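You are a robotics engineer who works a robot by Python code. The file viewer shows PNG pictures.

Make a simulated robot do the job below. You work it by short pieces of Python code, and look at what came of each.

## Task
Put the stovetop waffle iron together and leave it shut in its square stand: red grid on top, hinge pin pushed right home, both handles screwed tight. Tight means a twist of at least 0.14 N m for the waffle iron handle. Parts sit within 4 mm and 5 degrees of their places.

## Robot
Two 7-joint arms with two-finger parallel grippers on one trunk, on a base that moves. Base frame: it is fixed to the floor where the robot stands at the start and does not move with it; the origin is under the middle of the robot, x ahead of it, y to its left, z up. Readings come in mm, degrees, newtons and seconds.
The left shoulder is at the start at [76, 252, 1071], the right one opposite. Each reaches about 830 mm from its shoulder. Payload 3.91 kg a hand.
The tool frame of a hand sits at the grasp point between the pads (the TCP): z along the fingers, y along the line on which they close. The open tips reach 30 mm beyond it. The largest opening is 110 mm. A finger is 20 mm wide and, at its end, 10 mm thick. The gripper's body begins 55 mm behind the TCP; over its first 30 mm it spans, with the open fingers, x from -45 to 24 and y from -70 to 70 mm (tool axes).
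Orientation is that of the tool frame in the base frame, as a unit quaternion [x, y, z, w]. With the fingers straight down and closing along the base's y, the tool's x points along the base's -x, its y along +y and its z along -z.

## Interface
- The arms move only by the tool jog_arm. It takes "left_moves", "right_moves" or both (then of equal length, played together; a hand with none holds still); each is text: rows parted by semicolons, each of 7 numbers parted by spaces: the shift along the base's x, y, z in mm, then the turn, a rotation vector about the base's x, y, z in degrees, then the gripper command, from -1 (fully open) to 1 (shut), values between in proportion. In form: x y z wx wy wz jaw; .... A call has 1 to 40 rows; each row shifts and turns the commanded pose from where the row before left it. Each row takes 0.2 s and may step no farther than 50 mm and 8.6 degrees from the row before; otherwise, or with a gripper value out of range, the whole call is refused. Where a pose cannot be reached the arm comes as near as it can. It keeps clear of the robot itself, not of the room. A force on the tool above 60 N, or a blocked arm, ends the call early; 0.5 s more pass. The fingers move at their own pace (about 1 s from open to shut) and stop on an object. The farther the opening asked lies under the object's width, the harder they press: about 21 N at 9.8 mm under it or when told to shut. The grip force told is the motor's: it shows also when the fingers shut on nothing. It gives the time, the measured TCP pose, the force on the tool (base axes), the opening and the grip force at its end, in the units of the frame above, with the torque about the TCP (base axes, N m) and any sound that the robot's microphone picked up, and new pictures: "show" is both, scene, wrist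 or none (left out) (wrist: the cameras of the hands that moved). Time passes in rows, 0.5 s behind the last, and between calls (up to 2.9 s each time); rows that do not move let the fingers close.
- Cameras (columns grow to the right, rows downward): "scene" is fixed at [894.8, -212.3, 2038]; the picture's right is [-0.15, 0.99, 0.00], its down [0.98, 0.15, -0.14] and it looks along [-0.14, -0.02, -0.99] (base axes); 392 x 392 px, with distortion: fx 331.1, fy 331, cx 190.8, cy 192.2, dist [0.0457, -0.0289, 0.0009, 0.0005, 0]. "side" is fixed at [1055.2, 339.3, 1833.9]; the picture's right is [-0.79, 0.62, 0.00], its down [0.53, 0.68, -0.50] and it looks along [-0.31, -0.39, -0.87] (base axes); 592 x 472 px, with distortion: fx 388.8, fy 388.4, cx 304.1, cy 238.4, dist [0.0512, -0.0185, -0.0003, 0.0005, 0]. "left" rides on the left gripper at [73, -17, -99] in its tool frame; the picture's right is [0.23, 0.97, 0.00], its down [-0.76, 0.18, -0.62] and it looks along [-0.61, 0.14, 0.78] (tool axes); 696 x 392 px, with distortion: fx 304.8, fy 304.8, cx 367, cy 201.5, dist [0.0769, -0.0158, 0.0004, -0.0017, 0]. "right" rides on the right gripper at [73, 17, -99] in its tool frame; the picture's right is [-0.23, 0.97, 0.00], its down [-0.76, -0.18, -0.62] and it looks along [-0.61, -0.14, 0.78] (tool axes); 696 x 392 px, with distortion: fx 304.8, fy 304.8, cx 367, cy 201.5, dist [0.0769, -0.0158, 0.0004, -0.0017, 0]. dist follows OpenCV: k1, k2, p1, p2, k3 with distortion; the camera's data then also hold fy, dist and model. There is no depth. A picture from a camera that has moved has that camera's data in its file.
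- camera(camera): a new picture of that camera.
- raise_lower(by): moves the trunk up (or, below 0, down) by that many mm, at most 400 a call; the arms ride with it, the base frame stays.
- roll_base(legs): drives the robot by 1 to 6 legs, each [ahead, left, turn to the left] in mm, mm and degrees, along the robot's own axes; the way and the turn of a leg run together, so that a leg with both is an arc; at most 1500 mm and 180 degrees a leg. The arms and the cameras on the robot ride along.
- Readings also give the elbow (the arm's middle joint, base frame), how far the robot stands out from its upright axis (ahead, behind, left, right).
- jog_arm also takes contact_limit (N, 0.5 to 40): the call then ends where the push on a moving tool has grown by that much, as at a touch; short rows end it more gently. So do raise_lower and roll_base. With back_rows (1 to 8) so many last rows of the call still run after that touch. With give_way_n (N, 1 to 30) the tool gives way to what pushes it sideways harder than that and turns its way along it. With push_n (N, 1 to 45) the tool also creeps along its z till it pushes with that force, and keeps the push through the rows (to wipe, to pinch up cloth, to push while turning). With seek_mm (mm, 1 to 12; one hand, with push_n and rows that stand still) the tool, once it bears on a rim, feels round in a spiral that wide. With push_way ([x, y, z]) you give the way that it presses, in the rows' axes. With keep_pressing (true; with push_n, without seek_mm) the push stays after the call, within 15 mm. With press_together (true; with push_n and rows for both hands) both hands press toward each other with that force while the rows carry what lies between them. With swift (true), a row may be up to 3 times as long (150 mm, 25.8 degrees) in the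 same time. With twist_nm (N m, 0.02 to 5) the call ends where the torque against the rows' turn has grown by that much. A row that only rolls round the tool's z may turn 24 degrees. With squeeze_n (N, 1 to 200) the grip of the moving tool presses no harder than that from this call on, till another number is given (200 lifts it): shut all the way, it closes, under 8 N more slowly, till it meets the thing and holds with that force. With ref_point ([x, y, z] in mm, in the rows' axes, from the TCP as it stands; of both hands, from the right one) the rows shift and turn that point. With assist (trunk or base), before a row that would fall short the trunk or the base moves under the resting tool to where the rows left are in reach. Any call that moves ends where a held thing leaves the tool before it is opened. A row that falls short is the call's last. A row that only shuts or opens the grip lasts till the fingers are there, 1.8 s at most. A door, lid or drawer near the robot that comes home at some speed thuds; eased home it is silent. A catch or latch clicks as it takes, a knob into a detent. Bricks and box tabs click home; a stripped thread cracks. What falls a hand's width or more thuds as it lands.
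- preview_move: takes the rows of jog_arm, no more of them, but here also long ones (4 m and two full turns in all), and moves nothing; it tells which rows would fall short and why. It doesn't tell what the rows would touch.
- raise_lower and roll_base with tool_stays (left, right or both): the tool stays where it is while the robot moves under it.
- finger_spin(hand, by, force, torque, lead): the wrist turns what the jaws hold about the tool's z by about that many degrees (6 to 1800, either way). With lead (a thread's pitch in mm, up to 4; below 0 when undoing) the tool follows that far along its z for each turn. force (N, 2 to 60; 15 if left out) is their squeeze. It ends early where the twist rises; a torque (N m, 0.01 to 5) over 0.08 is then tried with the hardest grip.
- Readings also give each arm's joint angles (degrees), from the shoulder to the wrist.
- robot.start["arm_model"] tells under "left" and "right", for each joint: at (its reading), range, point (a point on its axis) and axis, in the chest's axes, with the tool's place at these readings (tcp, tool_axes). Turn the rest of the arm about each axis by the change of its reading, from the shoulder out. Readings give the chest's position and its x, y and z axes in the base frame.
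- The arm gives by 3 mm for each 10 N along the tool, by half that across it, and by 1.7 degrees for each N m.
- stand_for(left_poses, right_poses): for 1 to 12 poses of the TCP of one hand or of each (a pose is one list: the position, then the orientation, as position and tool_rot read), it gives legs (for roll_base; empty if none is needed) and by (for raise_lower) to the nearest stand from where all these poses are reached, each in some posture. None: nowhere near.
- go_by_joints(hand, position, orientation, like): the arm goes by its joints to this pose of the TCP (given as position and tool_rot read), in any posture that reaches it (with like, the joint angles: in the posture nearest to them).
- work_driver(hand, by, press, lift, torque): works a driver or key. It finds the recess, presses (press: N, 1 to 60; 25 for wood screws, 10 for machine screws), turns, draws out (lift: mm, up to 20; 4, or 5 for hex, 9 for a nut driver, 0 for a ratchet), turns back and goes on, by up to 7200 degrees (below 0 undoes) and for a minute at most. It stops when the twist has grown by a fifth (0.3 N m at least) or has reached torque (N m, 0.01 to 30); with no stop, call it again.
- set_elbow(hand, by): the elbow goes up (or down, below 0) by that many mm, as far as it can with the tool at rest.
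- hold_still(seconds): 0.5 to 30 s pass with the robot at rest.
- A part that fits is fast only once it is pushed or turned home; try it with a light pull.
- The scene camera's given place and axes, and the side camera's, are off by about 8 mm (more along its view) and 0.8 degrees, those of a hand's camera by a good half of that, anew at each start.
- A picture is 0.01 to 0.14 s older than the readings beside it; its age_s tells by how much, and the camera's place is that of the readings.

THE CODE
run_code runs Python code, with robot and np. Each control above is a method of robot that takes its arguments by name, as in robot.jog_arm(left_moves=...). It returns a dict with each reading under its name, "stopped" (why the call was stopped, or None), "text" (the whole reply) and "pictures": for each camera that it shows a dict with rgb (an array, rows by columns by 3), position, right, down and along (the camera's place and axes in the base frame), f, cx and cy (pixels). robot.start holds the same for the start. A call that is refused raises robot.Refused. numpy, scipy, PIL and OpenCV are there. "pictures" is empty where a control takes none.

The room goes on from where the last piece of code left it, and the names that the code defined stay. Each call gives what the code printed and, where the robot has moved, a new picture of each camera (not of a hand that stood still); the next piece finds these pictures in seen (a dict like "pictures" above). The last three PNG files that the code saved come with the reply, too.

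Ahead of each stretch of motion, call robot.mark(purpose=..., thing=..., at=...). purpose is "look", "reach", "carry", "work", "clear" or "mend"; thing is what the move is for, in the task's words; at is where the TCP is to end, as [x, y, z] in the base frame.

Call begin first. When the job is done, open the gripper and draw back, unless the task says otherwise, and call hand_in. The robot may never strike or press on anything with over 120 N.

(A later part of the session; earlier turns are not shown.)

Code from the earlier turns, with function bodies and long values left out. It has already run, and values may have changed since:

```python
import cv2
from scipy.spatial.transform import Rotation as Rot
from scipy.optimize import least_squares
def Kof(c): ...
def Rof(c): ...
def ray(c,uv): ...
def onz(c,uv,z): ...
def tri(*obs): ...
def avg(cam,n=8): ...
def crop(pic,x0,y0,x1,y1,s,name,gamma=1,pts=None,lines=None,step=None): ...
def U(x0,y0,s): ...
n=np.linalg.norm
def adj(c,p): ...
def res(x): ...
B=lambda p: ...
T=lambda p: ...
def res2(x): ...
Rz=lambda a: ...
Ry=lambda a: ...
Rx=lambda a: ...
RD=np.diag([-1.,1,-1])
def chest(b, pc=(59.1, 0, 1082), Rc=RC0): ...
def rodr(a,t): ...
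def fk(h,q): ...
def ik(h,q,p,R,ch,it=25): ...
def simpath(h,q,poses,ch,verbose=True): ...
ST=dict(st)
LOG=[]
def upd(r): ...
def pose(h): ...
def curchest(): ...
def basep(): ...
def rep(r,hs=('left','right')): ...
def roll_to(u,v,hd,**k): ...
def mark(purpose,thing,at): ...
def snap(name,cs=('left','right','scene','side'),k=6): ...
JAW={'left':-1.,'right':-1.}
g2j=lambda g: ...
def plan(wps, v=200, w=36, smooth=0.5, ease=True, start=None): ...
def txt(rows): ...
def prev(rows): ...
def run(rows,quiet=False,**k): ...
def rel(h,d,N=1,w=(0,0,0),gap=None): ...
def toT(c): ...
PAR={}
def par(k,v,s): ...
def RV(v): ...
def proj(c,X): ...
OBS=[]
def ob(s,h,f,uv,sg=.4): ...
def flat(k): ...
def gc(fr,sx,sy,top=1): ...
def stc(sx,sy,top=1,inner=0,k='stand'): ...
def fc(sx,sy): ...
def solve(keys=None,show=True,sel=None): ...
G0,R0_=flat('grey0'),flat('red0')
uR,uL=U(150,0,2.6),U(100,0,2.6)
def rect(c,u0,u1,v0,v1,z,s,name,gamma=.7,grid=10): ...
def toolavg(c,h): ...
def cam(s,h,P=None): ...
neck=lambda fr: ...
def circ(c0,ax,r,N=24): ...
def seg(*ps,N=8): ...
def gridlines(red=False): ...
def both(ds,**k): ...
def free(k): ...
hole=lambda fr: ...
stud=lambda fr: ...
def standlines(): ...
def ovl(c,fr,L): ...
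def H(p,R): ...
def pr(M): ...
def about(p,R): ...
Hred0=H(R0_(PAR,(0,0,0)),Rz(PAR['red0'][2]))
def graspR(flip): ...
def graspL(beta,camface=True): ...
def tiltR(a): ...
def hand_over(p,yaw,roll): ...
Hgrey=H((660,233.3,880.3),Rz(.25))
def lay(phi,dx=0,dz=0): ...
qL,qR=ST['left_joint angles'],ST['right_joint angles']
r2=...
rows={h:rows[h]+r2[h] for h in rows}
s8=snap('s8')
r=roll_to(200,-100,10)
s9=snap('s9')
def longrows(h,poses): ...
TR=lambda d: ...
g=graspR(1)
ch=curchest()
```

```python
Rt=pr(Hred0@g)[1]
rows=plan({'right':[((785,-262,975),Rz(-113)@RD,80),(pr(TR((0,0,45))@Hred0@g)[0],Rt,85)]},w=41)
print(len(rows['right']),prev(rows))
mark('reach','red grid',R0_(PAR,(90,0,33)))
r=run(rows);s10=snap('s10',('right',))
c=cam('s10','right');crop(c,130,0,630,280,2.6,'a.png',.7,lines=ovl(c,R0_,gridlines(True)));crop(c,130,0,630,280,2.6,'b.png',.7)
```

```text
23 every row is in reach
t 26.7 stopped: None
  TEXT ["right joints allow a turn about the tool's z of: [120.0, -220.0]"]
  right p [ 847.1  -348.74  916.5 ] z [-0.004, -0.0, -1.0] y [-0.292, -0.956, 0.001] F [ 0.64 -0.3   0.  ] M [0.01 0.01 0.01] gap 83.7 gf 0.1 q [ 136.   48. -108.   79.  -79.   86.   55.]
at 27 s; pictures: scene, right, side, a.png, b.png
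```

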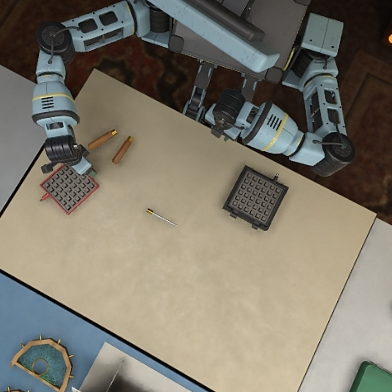

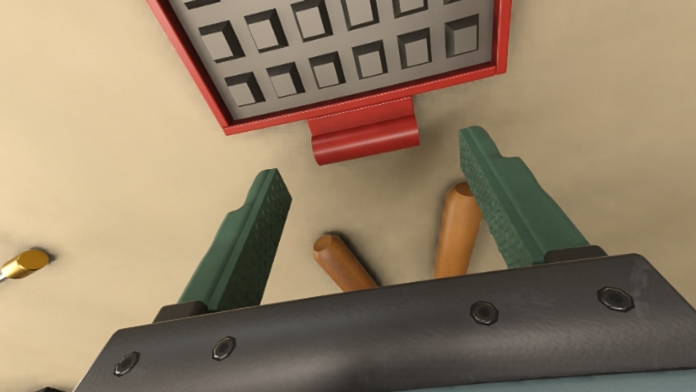

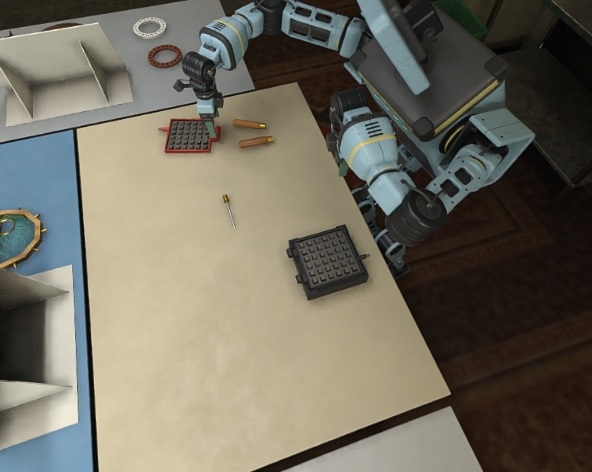

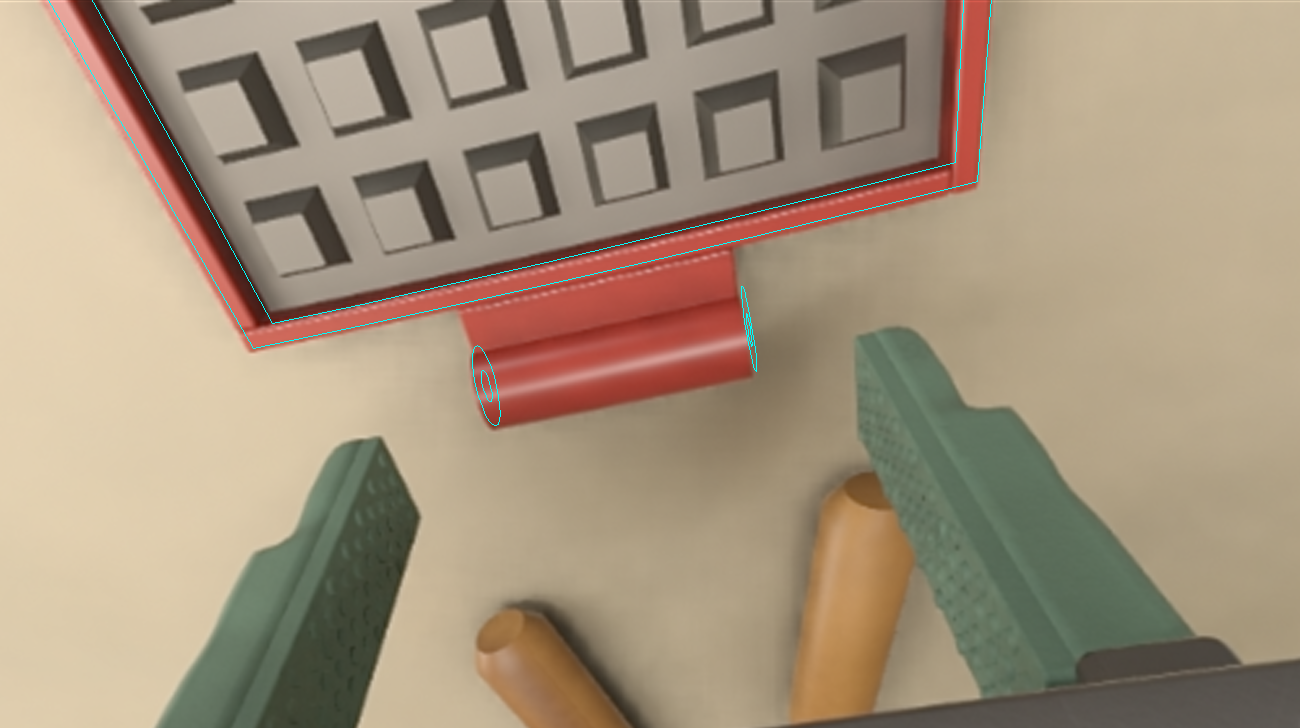

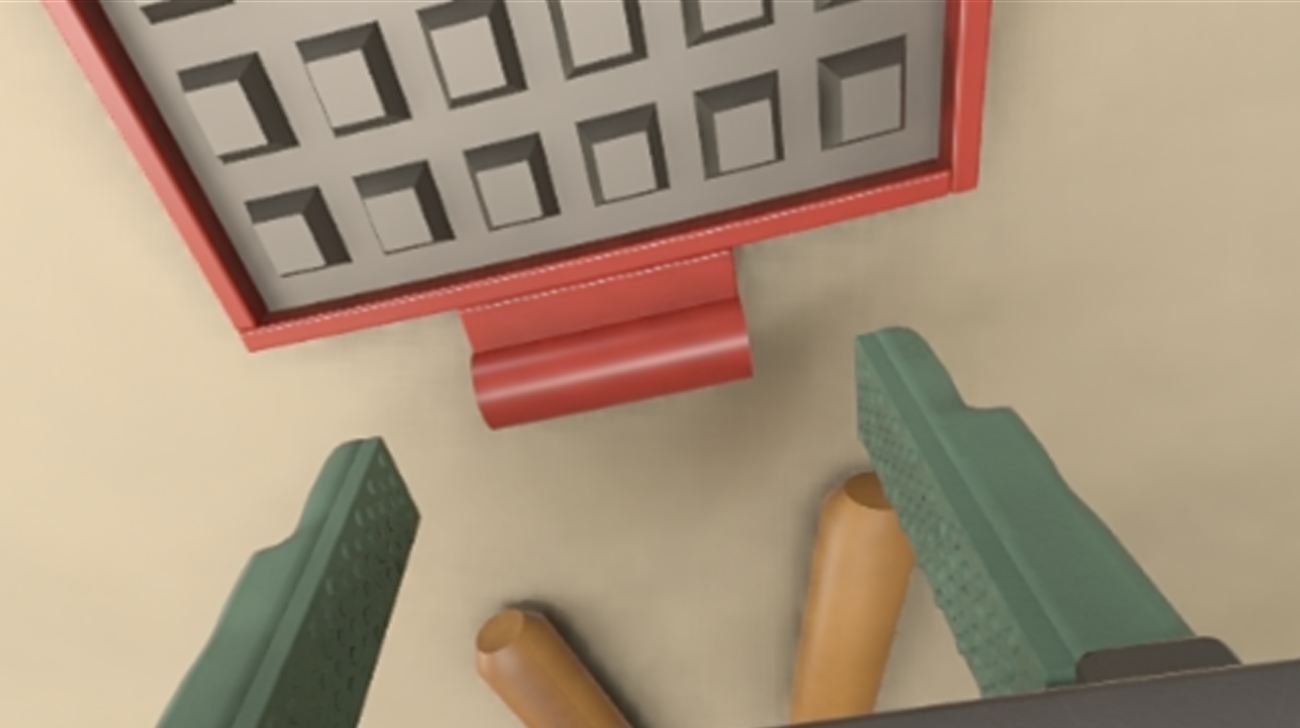

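```python
u7=U(130,0,2.6)
for f,xy in[(gc(R0_,1,-1),(250,353)),(gc(R0_,1,1),(977,189)),(fc(1,-1),(381,436)),(fc(-1,-1),(421,517)),(fc(1,1),(856,337))]: ob('s10','right',f,u7(*xy))
par('grey1',[660,233.3,.25,40],[3,3,1,2])
def onstand(k): return lambda P,x:Rz(P[k][2])@np.array(x,float)+[P[k][0],P[k][1],P['zt'][0]+P['grey1'][3]]
G1=onstand('grey1')
for f,xy in[(gc(G1,-1,-1),(52,31)),(gc(G1,-1,1),(706,207)),(stc(-1,1),(752,167)),(stc(1,1),(631,607)),(stc(1,-1),(156,528)),(neck(G1),(544,38)),(stc(-1,1,0),(744,119))]: ob('s8','left',f,uL(*xy),.5)
u8=U(246,0,2.6)
for f,xy in[(gc(G1,1,-1),(265,161)),(stc(1,-1),(256,211))]: ob('s8','right',f,u8(*xy),.5)
OBS[:]=[o for o in OBS if not any(n(o[3]-np.array(b))<.2 for b in([488.8,156.5],[176,42],[448.8,85.0]))]
solve(show=['red0','grey1','stand','zt','G','m_left','m_right'])
Hred0=H(R0_(PAR,(0,0,0)),Rz(PAR['red0'][2]))
g=H((89.5,0,32.5),RD)
mark('reach','red grid',R0_(PAR,(89.5,0,32.5)))
r=run(plan({'right':[pr(Hred0@g)+(74,)]},v=50,start={'right':cam('s10','right')['tool']}),contact_limit=6)
if not r['stopped']:
    r=run({'right':rel('right',(0,0,0),1,gap=0)});s11=snap('s11',('right',))
```

```text
rms 0.7849523020910487 big [('s1', 'left', [232.7, 131.5], [-1.0, 4.9])]
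m_left [-5.98  5.49  1.78 -0.01 -0.64 -0.07] +- [0.39 0.37 0.8  0.12 0.15 0.08]
m_right [ 3.72 -1.28  4.04 -0.46 -0.17 -0.16] +- [0.38 0.29 0.78 0.1  0.12 0.07]
zt [840.74] +- [0.87]
G [74.6  12.55] +- [0.12 0.24]
stand [659.78 233.68   0.2 ] +- [0.35 0.3  0.09]
red0 [ 934.93 -373.69  162.83] +- [0.61 0.64 0.16]
grey1 [660.48 233.92   0.26  40.56] +- [0.44 0.41 0.16 0.84]
t 29.0 stopped: None
  TEXT ["right joints allow a turn about the tool's z of: [120.0, -220.0]"]
  right p [ 850.4  -347.57  875.3 ] z [0.004, 0.004, -1.0] y [-0.298, -0.955, -0.005] F [ 0.75  0.58 -0.5 ] M [-0.02  0.    0.  ] gap 76.0 gf 0.2 q [ 133.   48. -110.   79.  -80.   80.   56.]
t 30.1 stopped: None
  TEXT ["right joints allow a turn about the tool's z of: [120.0, -220.0]"]
  right p [ 850.24 -347.73  875.3 ] z [0.004, 0.002, -1.0] y [-0.298, -0.955, -0.003] F [ 0.33 -0.63 -0.3 ] M [-0.02 -0.01  0.01] gap 58.1 gf 21.3 q [ 133.   48. -110.   79.  -80.   80.   56.]
at 30 s; pictures: scene, right, side
```

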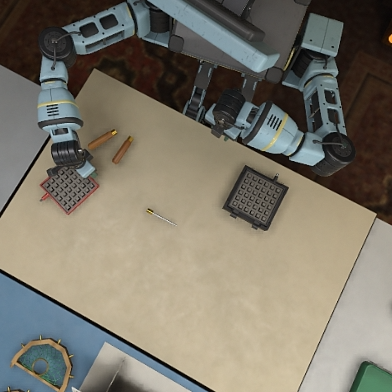

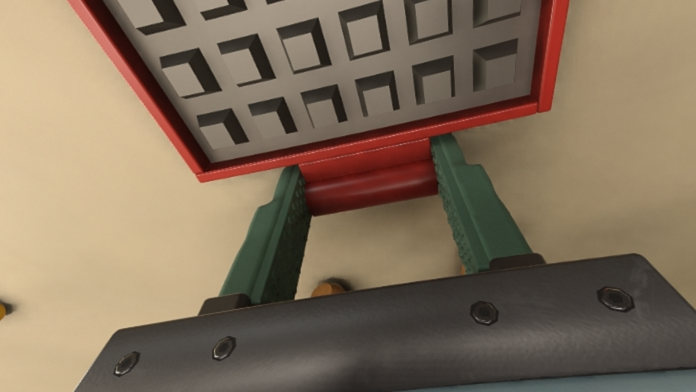

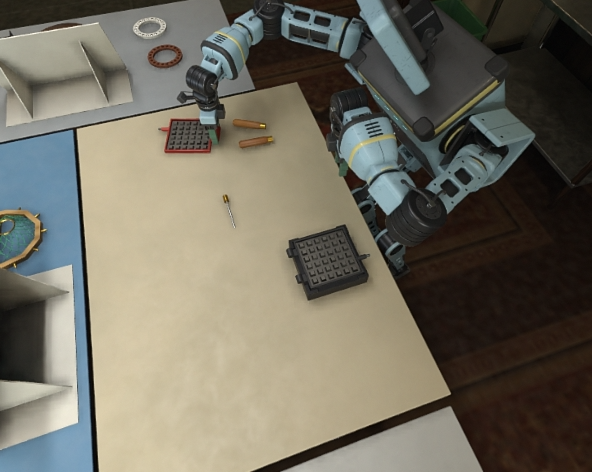

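```python
gR=np.linalg.inv(Hred0)@H(*pose('right'))
W=[pr(TR((0,0,min(3,a/5)))@tiltR(a)@gR)+(None,) for a in np.linspace(7,70,10)]
rows=plan({'right':W},w=30,smooth=0);print(len(rows['right']),prev(rows))
mark('carry','red grid',(785,-250,975))
r=run(rows);s12=snap('s12',('right',))
```

```text
14 every row is in reach
t 31.6 stopped: stopped in row 6 (right hand): the held thing left the tool; the commanded pose is now the measured one
  TEXT ["right joints allow a turn about the tool's z of: [130.0, -210.0]", 'stopped in row 6 (right hand): the held thing left the tool; the commanded pose is now the measured one']
  right p [ 842.28 -373.78  907.9 ] z [0.14, 0.453, -0.881] y [-0.26, -0.842, -0.474] F [-0.57  0.12  0.  ] M [ 0.    0.   -0.01] gap 0.0 gf 6.3 q [ 129.   64. -100.   84.  -66.   67.   42.]
at 32 s; pictures: scene, right, side
```

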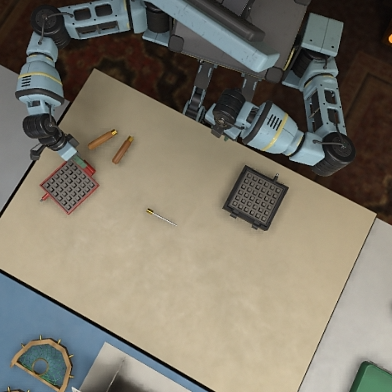

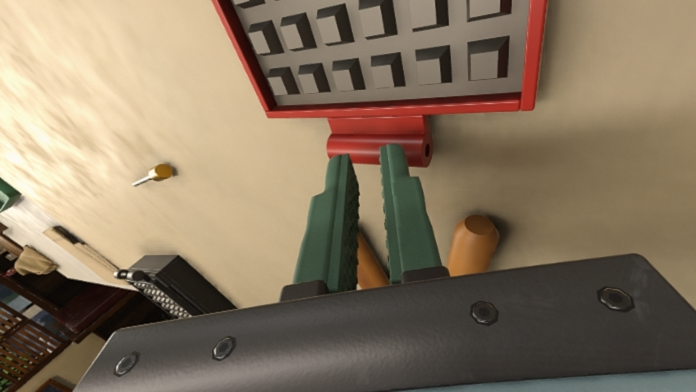

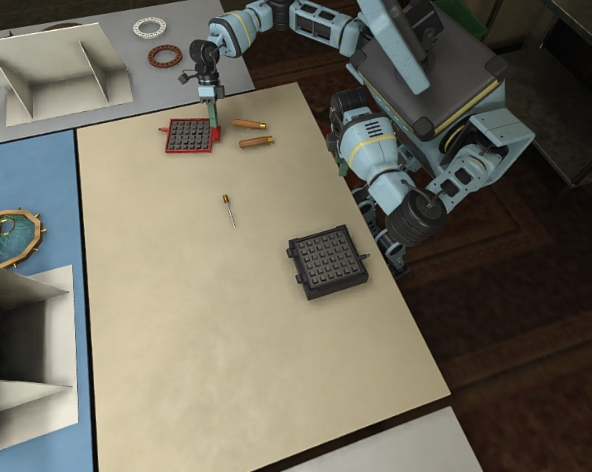

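```python
c=cam('s12','right');crop(c,130,0,630,280,2.6,'a.png',.7,lines=ovl(c,R0_,gridlines(True)))
c=cam('s11','right');crop(c,130,0,630,280,2.6,'b.png',.6,lines=ovl(c,R0_,gridlines(True)))
crop(c,260,110,480,240,6,'c.png',.5)
for l in LOG[-3:]: print(l['clock'],l['right_joint angles'],l['chest position'],l['right_position'])
```

```text
29.0 [133.3, 47.8, -110.4, 78.7, -79.9, 79.9, 55.8] [214.8, -165.1, 1081.9] [685.6, -611.5, 875.3]
30.1 [133.3, 47.8, -110.4, 78.8, -79.9, 79.9, 55.8] [214.7, -165.2, 1081.9] [685.4, -611.6, 875.3]
31.6 [128.9, 64.0, -99.8, 84.0, -65.8, 67.2, 41.8] [214.4, -165.4, 1082.0] [669.2, -633.5, 907.9]
at 32 s; pictures: a.png, b.png, c.png
```

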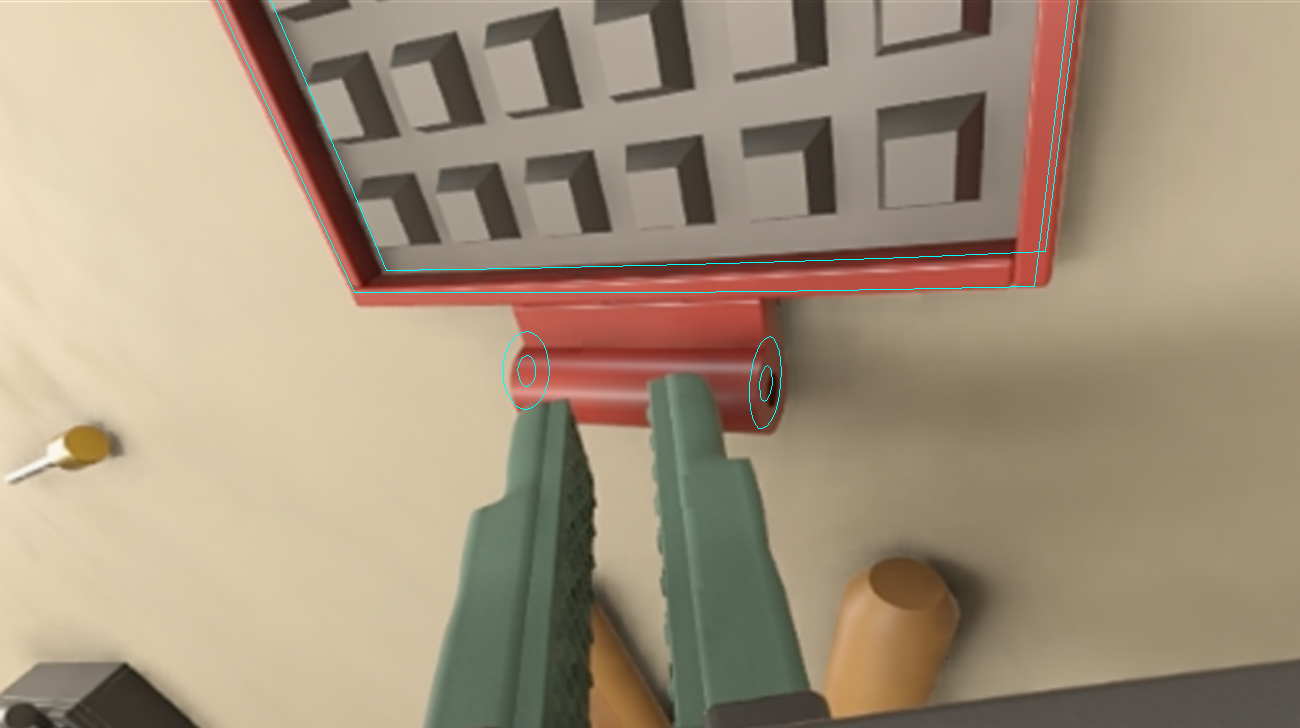

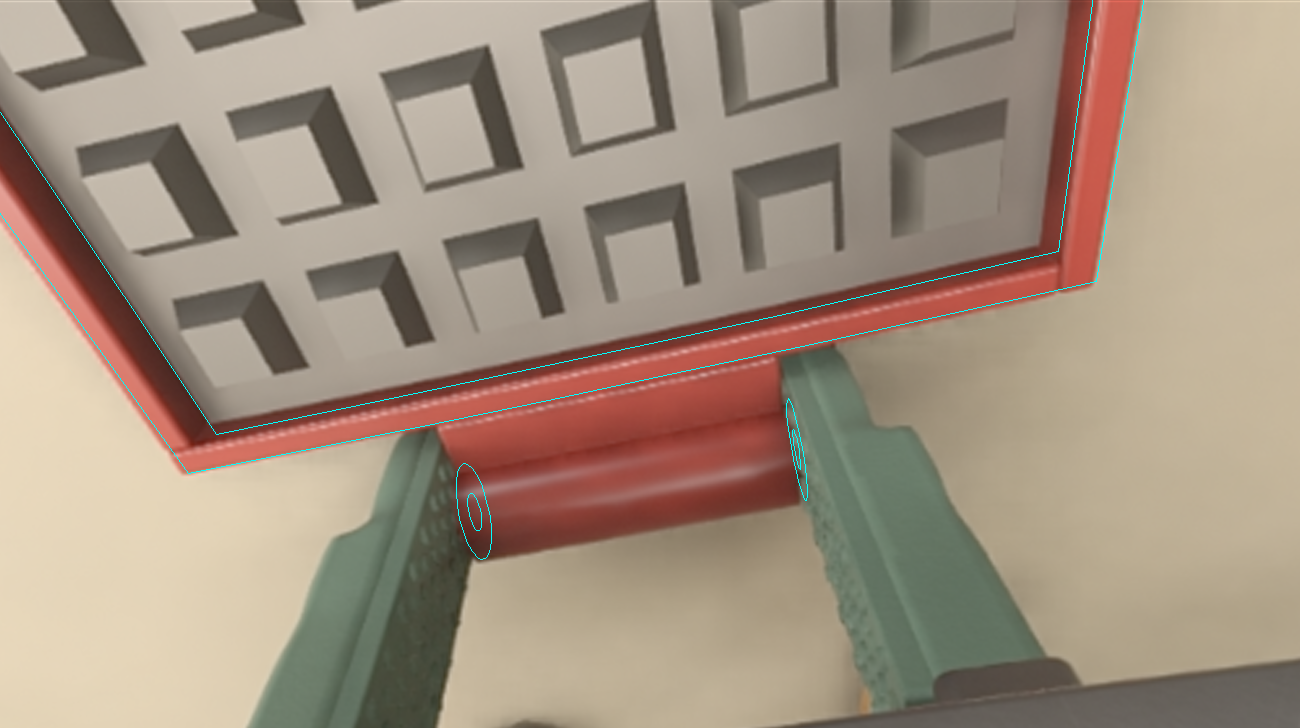

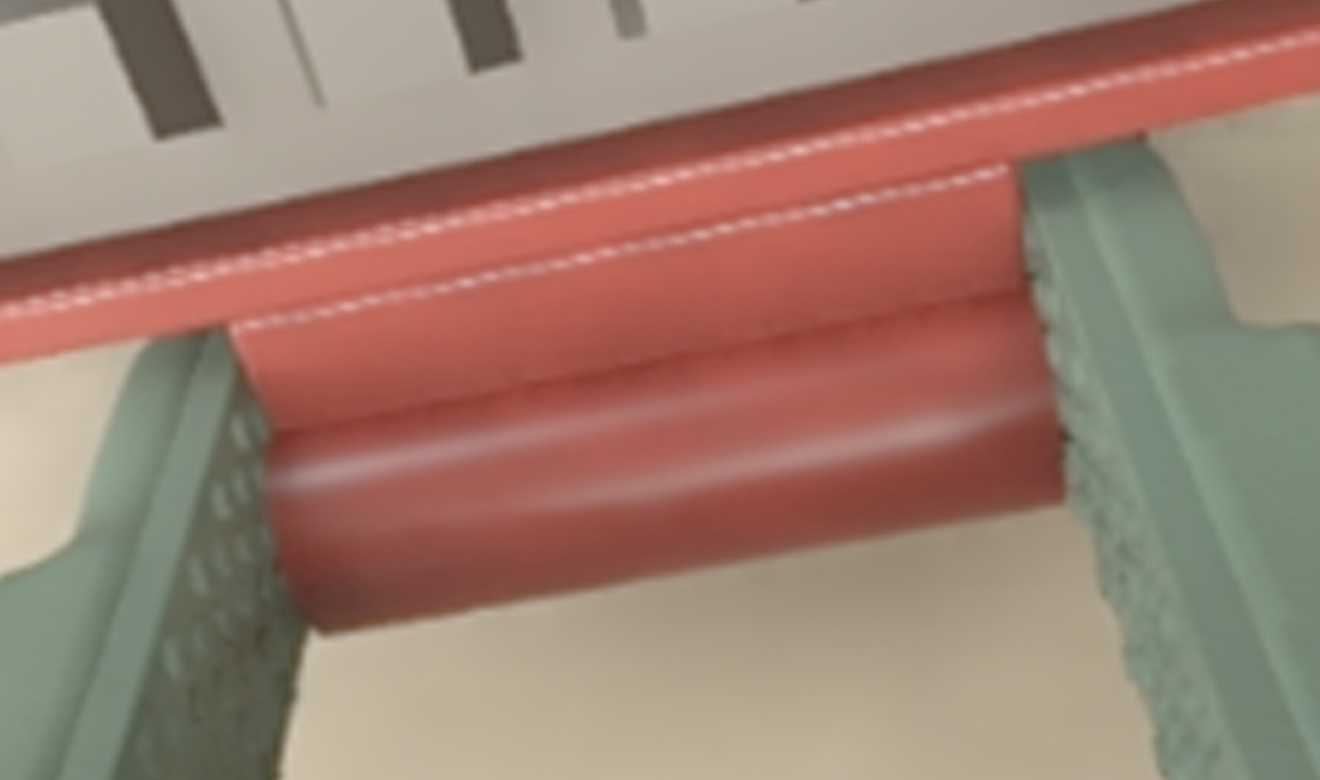

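```python
par('red1',PAR['red0'],[5,5,3]);R1_=flat('red1')
for f,xy in[(gc(R1_,1,-1),(357,306)),(gc(R1_,1,1),(1050,288))]: ob('s12','right',f,u7(*xy))
solve(keys=['red1','e_s12_right'],sel=['s12'])
Hred0=H(R1_(PAR,(0,0,0)),Rz(PAR['red1'][2]))
g=H((91,0,31),RD)
mark('mend','red grid',R1_(PAR,(91,0,31)))
JAW['right']=g2j(76)
rows=plan({'right':[pr(TR((0,0,30))@Hred0@g)+(76,)]},w=32)
r=run(rows);s13=snap('s13',('right',))
c=cam('s13','right');crop(c,130,0,630,280,2.6,'a.png',.7,lines=ovl(c,R1_,gridlines(True)))
```

```text
rms 0.5896636634553624 big []
red1 [ 934.06 -374.24  164.01] +- [0.65 0.68 0.18]
t 33.2 stopped: None
  TEXT ["right joints allow a turn about the tool's z of: [120.0, -220.0]"]
  right p [ 848.11 -348.59  901.  ] z [-0.006, 0.002, -1.0] y [-0.272, -0.962, -0.0] F [-0.7   0.18  0.3 ] M [0.01 0.01 0.03] gap 75.8 gf 0.0 q [ 134.   48. -107.   79.  -80.   84.   54.]
at 33 s; pictures: scene, right, side, a.png
```

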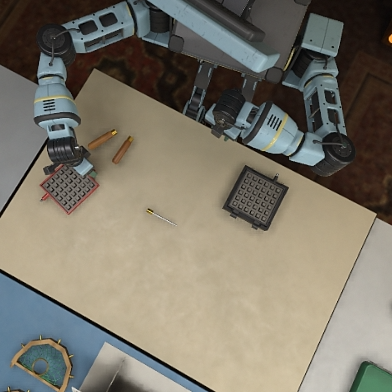

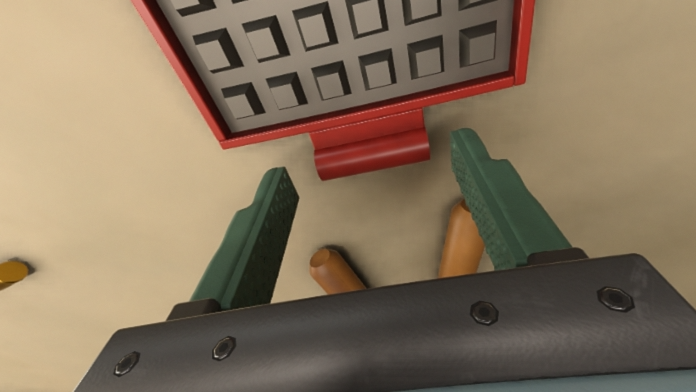

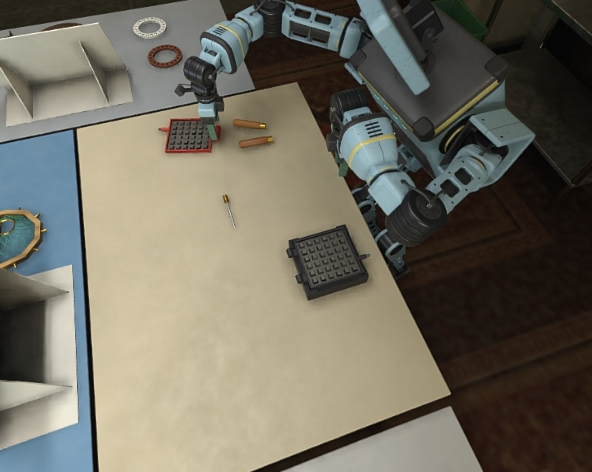

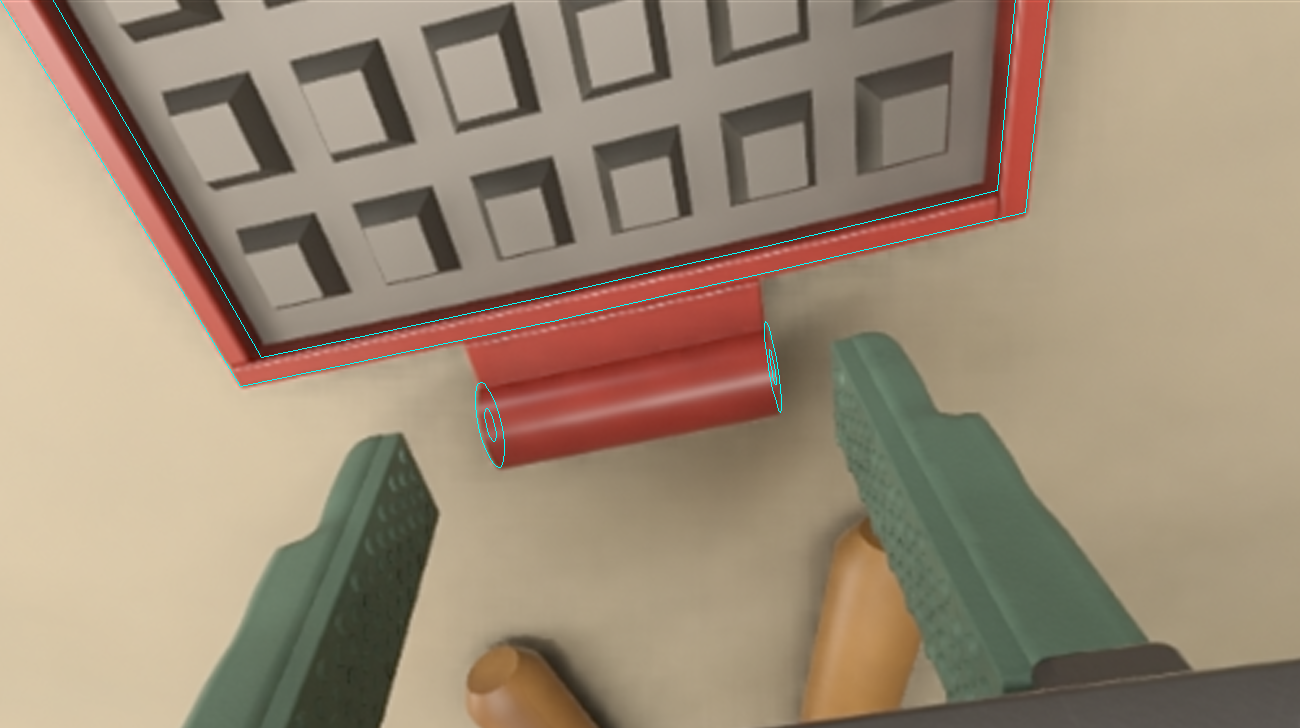

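```python
def track(sa,sb,h,Hin,z=9,lim=74):
    ca,cb=cam(sa,h),cam(sb,h);Ht=H(*ca['tool']);Hw=Ht@Hin
    ga,gb=[cv2.createCLAHE(3,(8,8)).apply(cv2.cvtColor(c['rgb'],cv2.COLOR_RGB2GRAY)) for c in(ca,cb)]
    pts=cv2.goodFeaturesToTrack(ga,400,.01,5)[:,0];Hi=np.linalg.inv(Hw);X=[];Q=[]
    for uv in pts:
        o,d=ray(ca,uv);o=Hi[:3,:3]@o+Hi[:3,3];d=Hi[:3,:3]@d;x=o+d*(z-o[2])/d[2]
        px=ca['rgbf'][max(0,int(uv[1])-6):int(uv[1])+7,max(0,int(uv[0])-6):int(uv[0])+7]
        if abs(x[0])<lim and abs(x[1])<lim and 8<uv[1]<250 and (px[...,1]-px[...,0]).max()<4: X.append(x);Q.append(uv)
    X=np.array(X);Q=np.array(Q,np.float32);Q2,stt,_=cv2.calcOpticalFlowPyrLK(ga,gb,Q,None,winSize=(15,15),maxLevel=3)
    c0=np.array([90,0,12.])
    def f(x):
        Y=(X-c0)@RV(x[3:]).T+c0+x[:3];return (proj(ca,Y@Hw[:3,:3].T+Hw[:3,3])-Q2)[stt[:,0]>0].ravel()
    so=least_squares(f,np.zeros(6),loss='cauchy',f_scale=.5);print('slip (grid frame, at knuckle)',so.x,'n',len(X),'med',np.median(abs(so.fun)).round(2),'flow',np.median(Q2-Q,0))
    return Hin@H(c0+so.x[:3]-RV(so.x[3:])@c0,RV(so.x[3:]))
p_now=cam('s13','right')['tool'][0];d=pr(Hred0@g)[0]-p_now;print(d)
r=run({'right':rel('right',d+[0,0,-1.5],7)},contact_limit=4)
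r=run({'right':rel('right',(0,0,0),1,gap=0)});s14=snap('s14',('right',))
gR=np.linalg.inv(Hred0)@H(*cam('s14','right')['tool']);print(gR)
Hc=Hred0@gR
def tilt_rows(a0,a1,N,lift=0):
    o=[];As=np.linspace(a0,a1,N+1)
    for a,b in zip(As[:-1],As[1:]):
        (p0,Ra),(p1,Rb)=pr(tiltR(a)@gR),pr(tiltR(b)@gR);o.append(np.r_[p1-p0+[0,0,lift/N],np.degrees(Rot.from_matrix(Rb@Ra.T).as_rotvec()),1])
    return o
r=run({'right':tilt_rows(0,5,4,2)});s15=snap('s15',('right',))
track('s14','s15','right',np.linalg.inv(gR));print(pr(tiltR(5)@gR)[0])
```

```text
[ -0.8   -1.   -29.77]
t 35.0 stopped: None
  TEXT ["right joints allow a turn about the tool's z of: [120.0, -220.0]"]
  right p [ 846.41 -348.88  870.3 ] z [-0.004, 0.002, -1.0] y [-0.272, -0.962, -0.001] F [ 0.52 -0.56 -0.3 ] M [ 0.02 -0.02  0.01] gap 75.8 gf 0.1 q [ 131.   49. -108.   80.  -82.   81.   55.]
t 36.1 stopped: None
  TEXT ["right joints allow a turn about the tool's z of: [120.0, -220.0]"]
  right p [ 846.31 -348.91  870.4 ] z [-0.004, 0.002, -1.0] y [-0.272, -0.962, -0.001] F [0.75 0.58 0.9 ] M [-0.02  0.02  0.01] gap 58.0 gf 20.4 q [ 131.   49. -108.   80.  -82.   81.   55.]
[[-1.   -0.    0.   91.59]
 [-0.    1.   -0.   -0.62]
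 [-0.   -0.   -1.   29.12]
 [ 0.    0.    0.    1.  ]]
t 37.3 stopped: None
  TEXT ["right joints allow a turn about the tool's z of: [120.0, -220.0]"]
  right p [ 845.81 -350.78  876.6 ] z [0.02, 0.073, -0.997] y [-0.274, -0.959, -0.075] F [ 0.28  0.1  -3.7 ] M [-0.18  0.05  0.05] gap 58.0 gf 21.5 q [ 131.   52. -106.   81.  -80.   79.   54.]
slip (grid frame, at knuckle) [ 0.02 -0.03  0.04  0.15 -0.78  0.19] n 166 med 0.17 flow [-0.16 -0.05]
[ 845.41 -351.13  876.34]
at 37 s; pictures: scene, right, side
```

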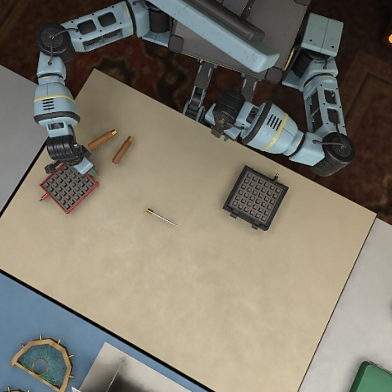

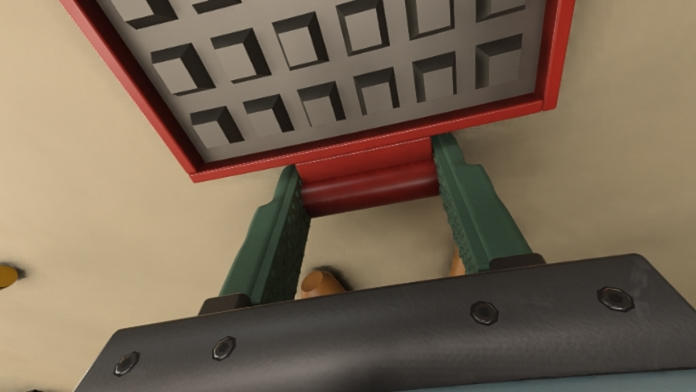

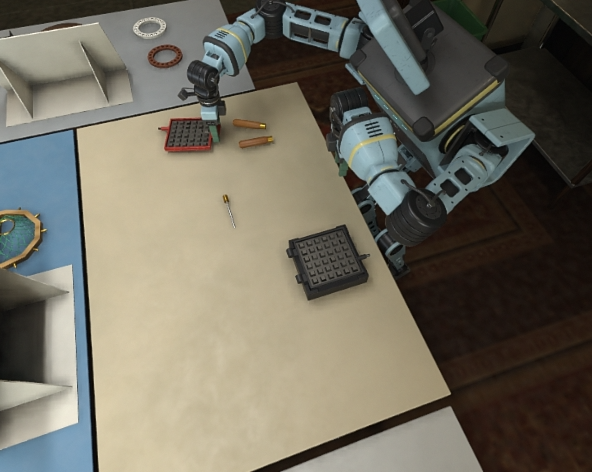

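```python
def wrench(h):
    p,R=pose(h);F=T(ST[h+'_ft_force']);M=T(ST[h+'_torque']);print('  tool-axes F',R.T@F,'M at pad',R.T@(M-np.cross(R[:,2]*.018,F)))
wrench('right')
Hin0=np.linalg.inv(gR);a_now=5
for a1,N in[(15,4),(32,5)]:
    r=run({'right':tilt_rows(a_now,a1,N,0.5)});a_now=a1;snap('t%d'%a1,('right',));wrench('right')
    Hin=track('s14','t%d'%a1,'right',Hin0);print(pr(tiltR(a1)@gR)[0])
    D=np.linalg.inv(Hin0)@Hin
    if r['stopped'] or n((D@[90,0,12,1])[:3]-[90,0,12])>.7 or np.degrees(Rot.from_matrix(D[:3,:3]).magnitude())>2.5: break
```

```text
tool-axes F [0.25 0.1  3.7 ] M at pad [-0.18 -0.01 -0.05]
t 38.4 stopped: None
  TEXT ["right joints allow a turn about the tool's z of: [120.0, -220.0]"]
  right p [ 844.67 -359.25  890.9 ] z [0.068, 0.242, -0.968] y [-0.27, -0.929, -0.252] F [-0.41 -0.04 -1.5 ] M [-0.3  -0.03 -0.02] gap 58.0 gf 20.9 q [ 131.   57. -104.   83.  -75.   74.   49.]
  tool-axes F [-0.38  0.52  1.41] M at pad [-0.27  0.12 -0.01]
slip (grid frame, at knuckle) [ 0.08 -0.06  0.05  0.21 -1.11  0.25] n 166 med 0.25 flow [-0.3   0.09]
[ 843.4  -358.14  888.44]
t 39.8 stopped: None
  TEXT ["right joints allow a turn about the tool's z of: [140.0, -210.0]"]
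  right p [ 838.7  -375.05  908.7 ] z [0.142, 0.509, -0.849] y [-0.233, -0.817, -0.528] F [ 0.11 -0.6  -2.4 ] M [-0.15  0.09  0.07] gap 58.0 gf 21.0 q [127.  66. -97.  84. -63.  66.  38.]
  tool-axes F [0.27 1.73 1.75] M at pad [-0.13 -0.08 -0.04]
slip (grid frame, at knuckle) [ 0.12 -0.09 -0.35  0.38 -1.08  0.3 ] n 166 med 0.38 flow [-0.2  -0.14]
[ 838.77 -374.29  905.51]
at 40 s; pictures: scene, right, side
```

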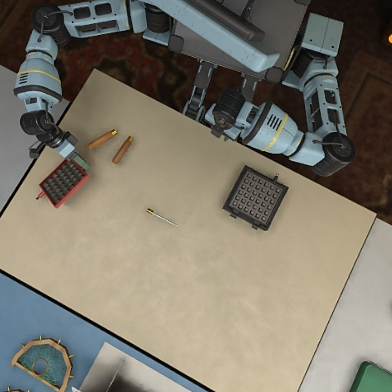

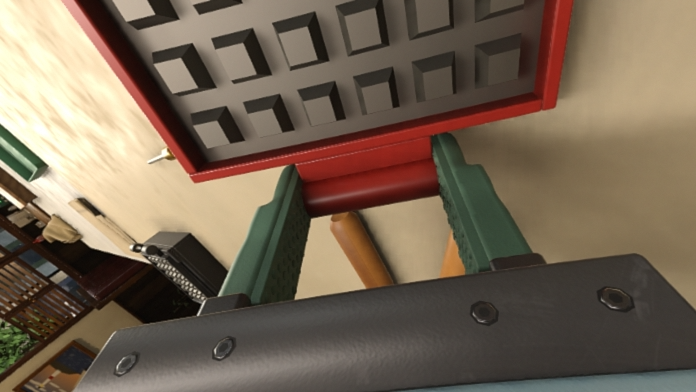

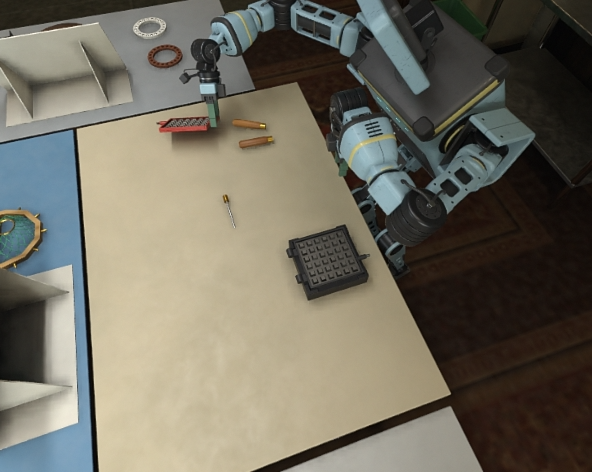

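```python
mark('carry','red grid',(785,-250,975))
r=run({'right':tilt_rows(32,77,12,0)});snap('t77',('right',));wrench('right')
Hin=track('t32','t77','right',Hin);print(pr(tiltR(77)@gR)[0],T(ST['right_elbow']))
```

```text
t 42.5 stopped: None
  TEXT ["right joints allow a turn about the tool's z of: [190.0, -170.0]"]
  right p [ 823.65 -432.89  923.3 ] z [0.263, 0.937, -0.231] y [-0.07, -0.22, -0.973] F [-0.92  0.2  -5.7 ] M [-0.07  0.36  0.  ] gap 58.0 gf 20.7 q [102.  76. -83.  75. -10.  64.  -8.]
  tool-axes F [-0.9   5.57  1.27] M at pad [-0.07 -0.06  0.31]
slip (grid frame, at knuckle) [ 0.13 -0.2  -1.28  0.37 -0.43 -0.13] n 90 med 2.54 flow [ 0.25 -0.6 ]
[ 822.22 -432.03  920.97] [ 474.52 -624.63 1038.8 ]
at 43 s; pictures: scene, right, side
```

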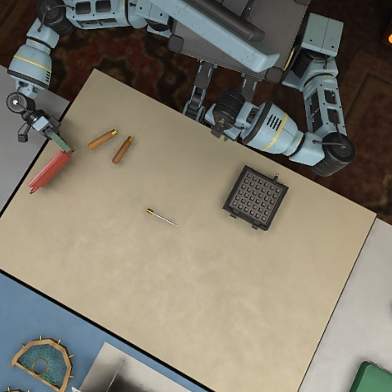

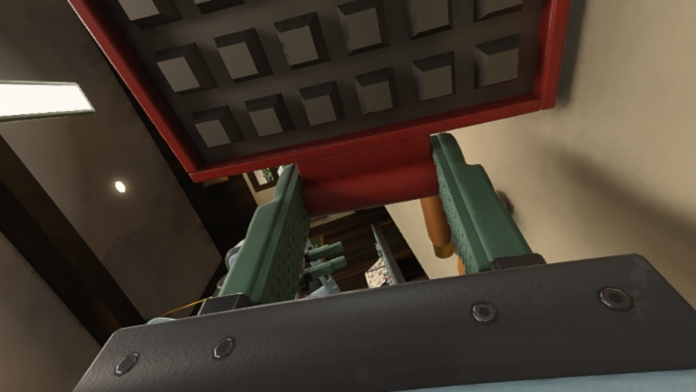

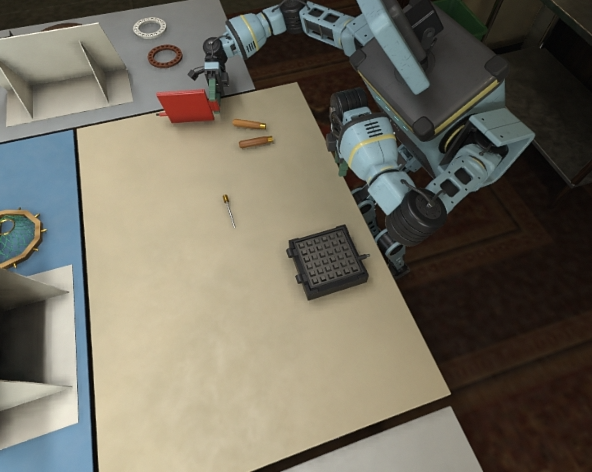

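```python
c0=np.array([90,0,12.]);Hin=Hin0@about(c0,RV([.3,-1.1,.3]));gRR=np.linalg.inv(Hin)
BETA=12
def graspL(beta=BETA,s=4.):
    b=np.radians(beta);z=np.array([np.cos(b),0,np.sin(b)]);x=np.array([-np.sin(b),0,np.cos(b)])
    mid=np.array([-90.,30,6.8]);tip=mid+z*(90-74.7-s)/z[0]
    return H(tip-z*30,np.array([x,np.cross(z,x),z]).T)
Ho=hand_over((790,-235,975),-15,125)
pre=Ho@graspL()@TR((0,0,-70))
from scipy.spatial.transform import Slerp
def mixR(Ra,Rb,t): return Slerp([0,1],Rot.from_matrix(np.array([Ra,Rb])))(t).as_matrix()
pl,Rl=pose('left');pp_,Rp=pr(pre)
WR=[pr(hand_over(p,y,ro)@gRR)+(None,) for p,y,ro in[((827,-412,950),-16,14),((812,-335,972),-15.5,68),((790,-235,975),-15,125)]]
WL=[(pl+(pp_-pl)*np.array(t3),mixR(Rl,Rp,t),44) for t3,t in[((.1,.03,.17),.13),((.5,.35,.7),.55),((1,1,1),1)]]
rows=plan({'right':WR,'left':WL},v=110,w=30);print(len(rows['right']),prev(rows),pp_)
if prev(rows).startswith('every'):
    r=run(rows);s16=snap('s16');wrench('right')
    Hred=H(*cam('s16','right')['tool'])@Hin;fr=lambda P,x:(Hred@np.r_[x,1])[:3]
    c=cam('s16','left');crop(c,200,0,550,230,3.6,'a.png',.7,lines=ovl(c,fr,gridlines(True)));crop(c,200,0,550,230,3.6,'b.png',.7)
```

```text
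24 every row is in reach [ 672.34 -178.43 1210.52]
t 47.8 stopped: None
  TEXT ["left joints allow a turn about the tool's z of: [320.0, -20.0]", "right joints allow a turn about the tool's z of: [340.0, -80.0]"]
  right p [ 785.97 -250.72  974.  ] z [0.239, 0.971, 0.012] y [0.79, -0.202, 0.58] F [ 0.35 -0.09 -6.4 ] M [-0.23 -0.22  0.02] gap 58.0 gf 21.0 q [  87.   70.  -64.  102.   -5.   36. -134.]
  left p [ 673.   -179.44 1210.6 ] z [0.488, -0.346, -0.801] y [-0.791, 0.212, -0.573] F [-0.28 -0.1  -1.2 ] M [ 0.   -0.01 -0.01] gap 42.5 gf 0.1 q [154.  -3. -74.  79.  95. -81. 151.]
  tool-axes F [-5.42 -3.42 -0.08] M at pad [ 0.06 -0.03 -0.27]
at 48 s; pictures: scene, right, left, side, a.png, b.png
```

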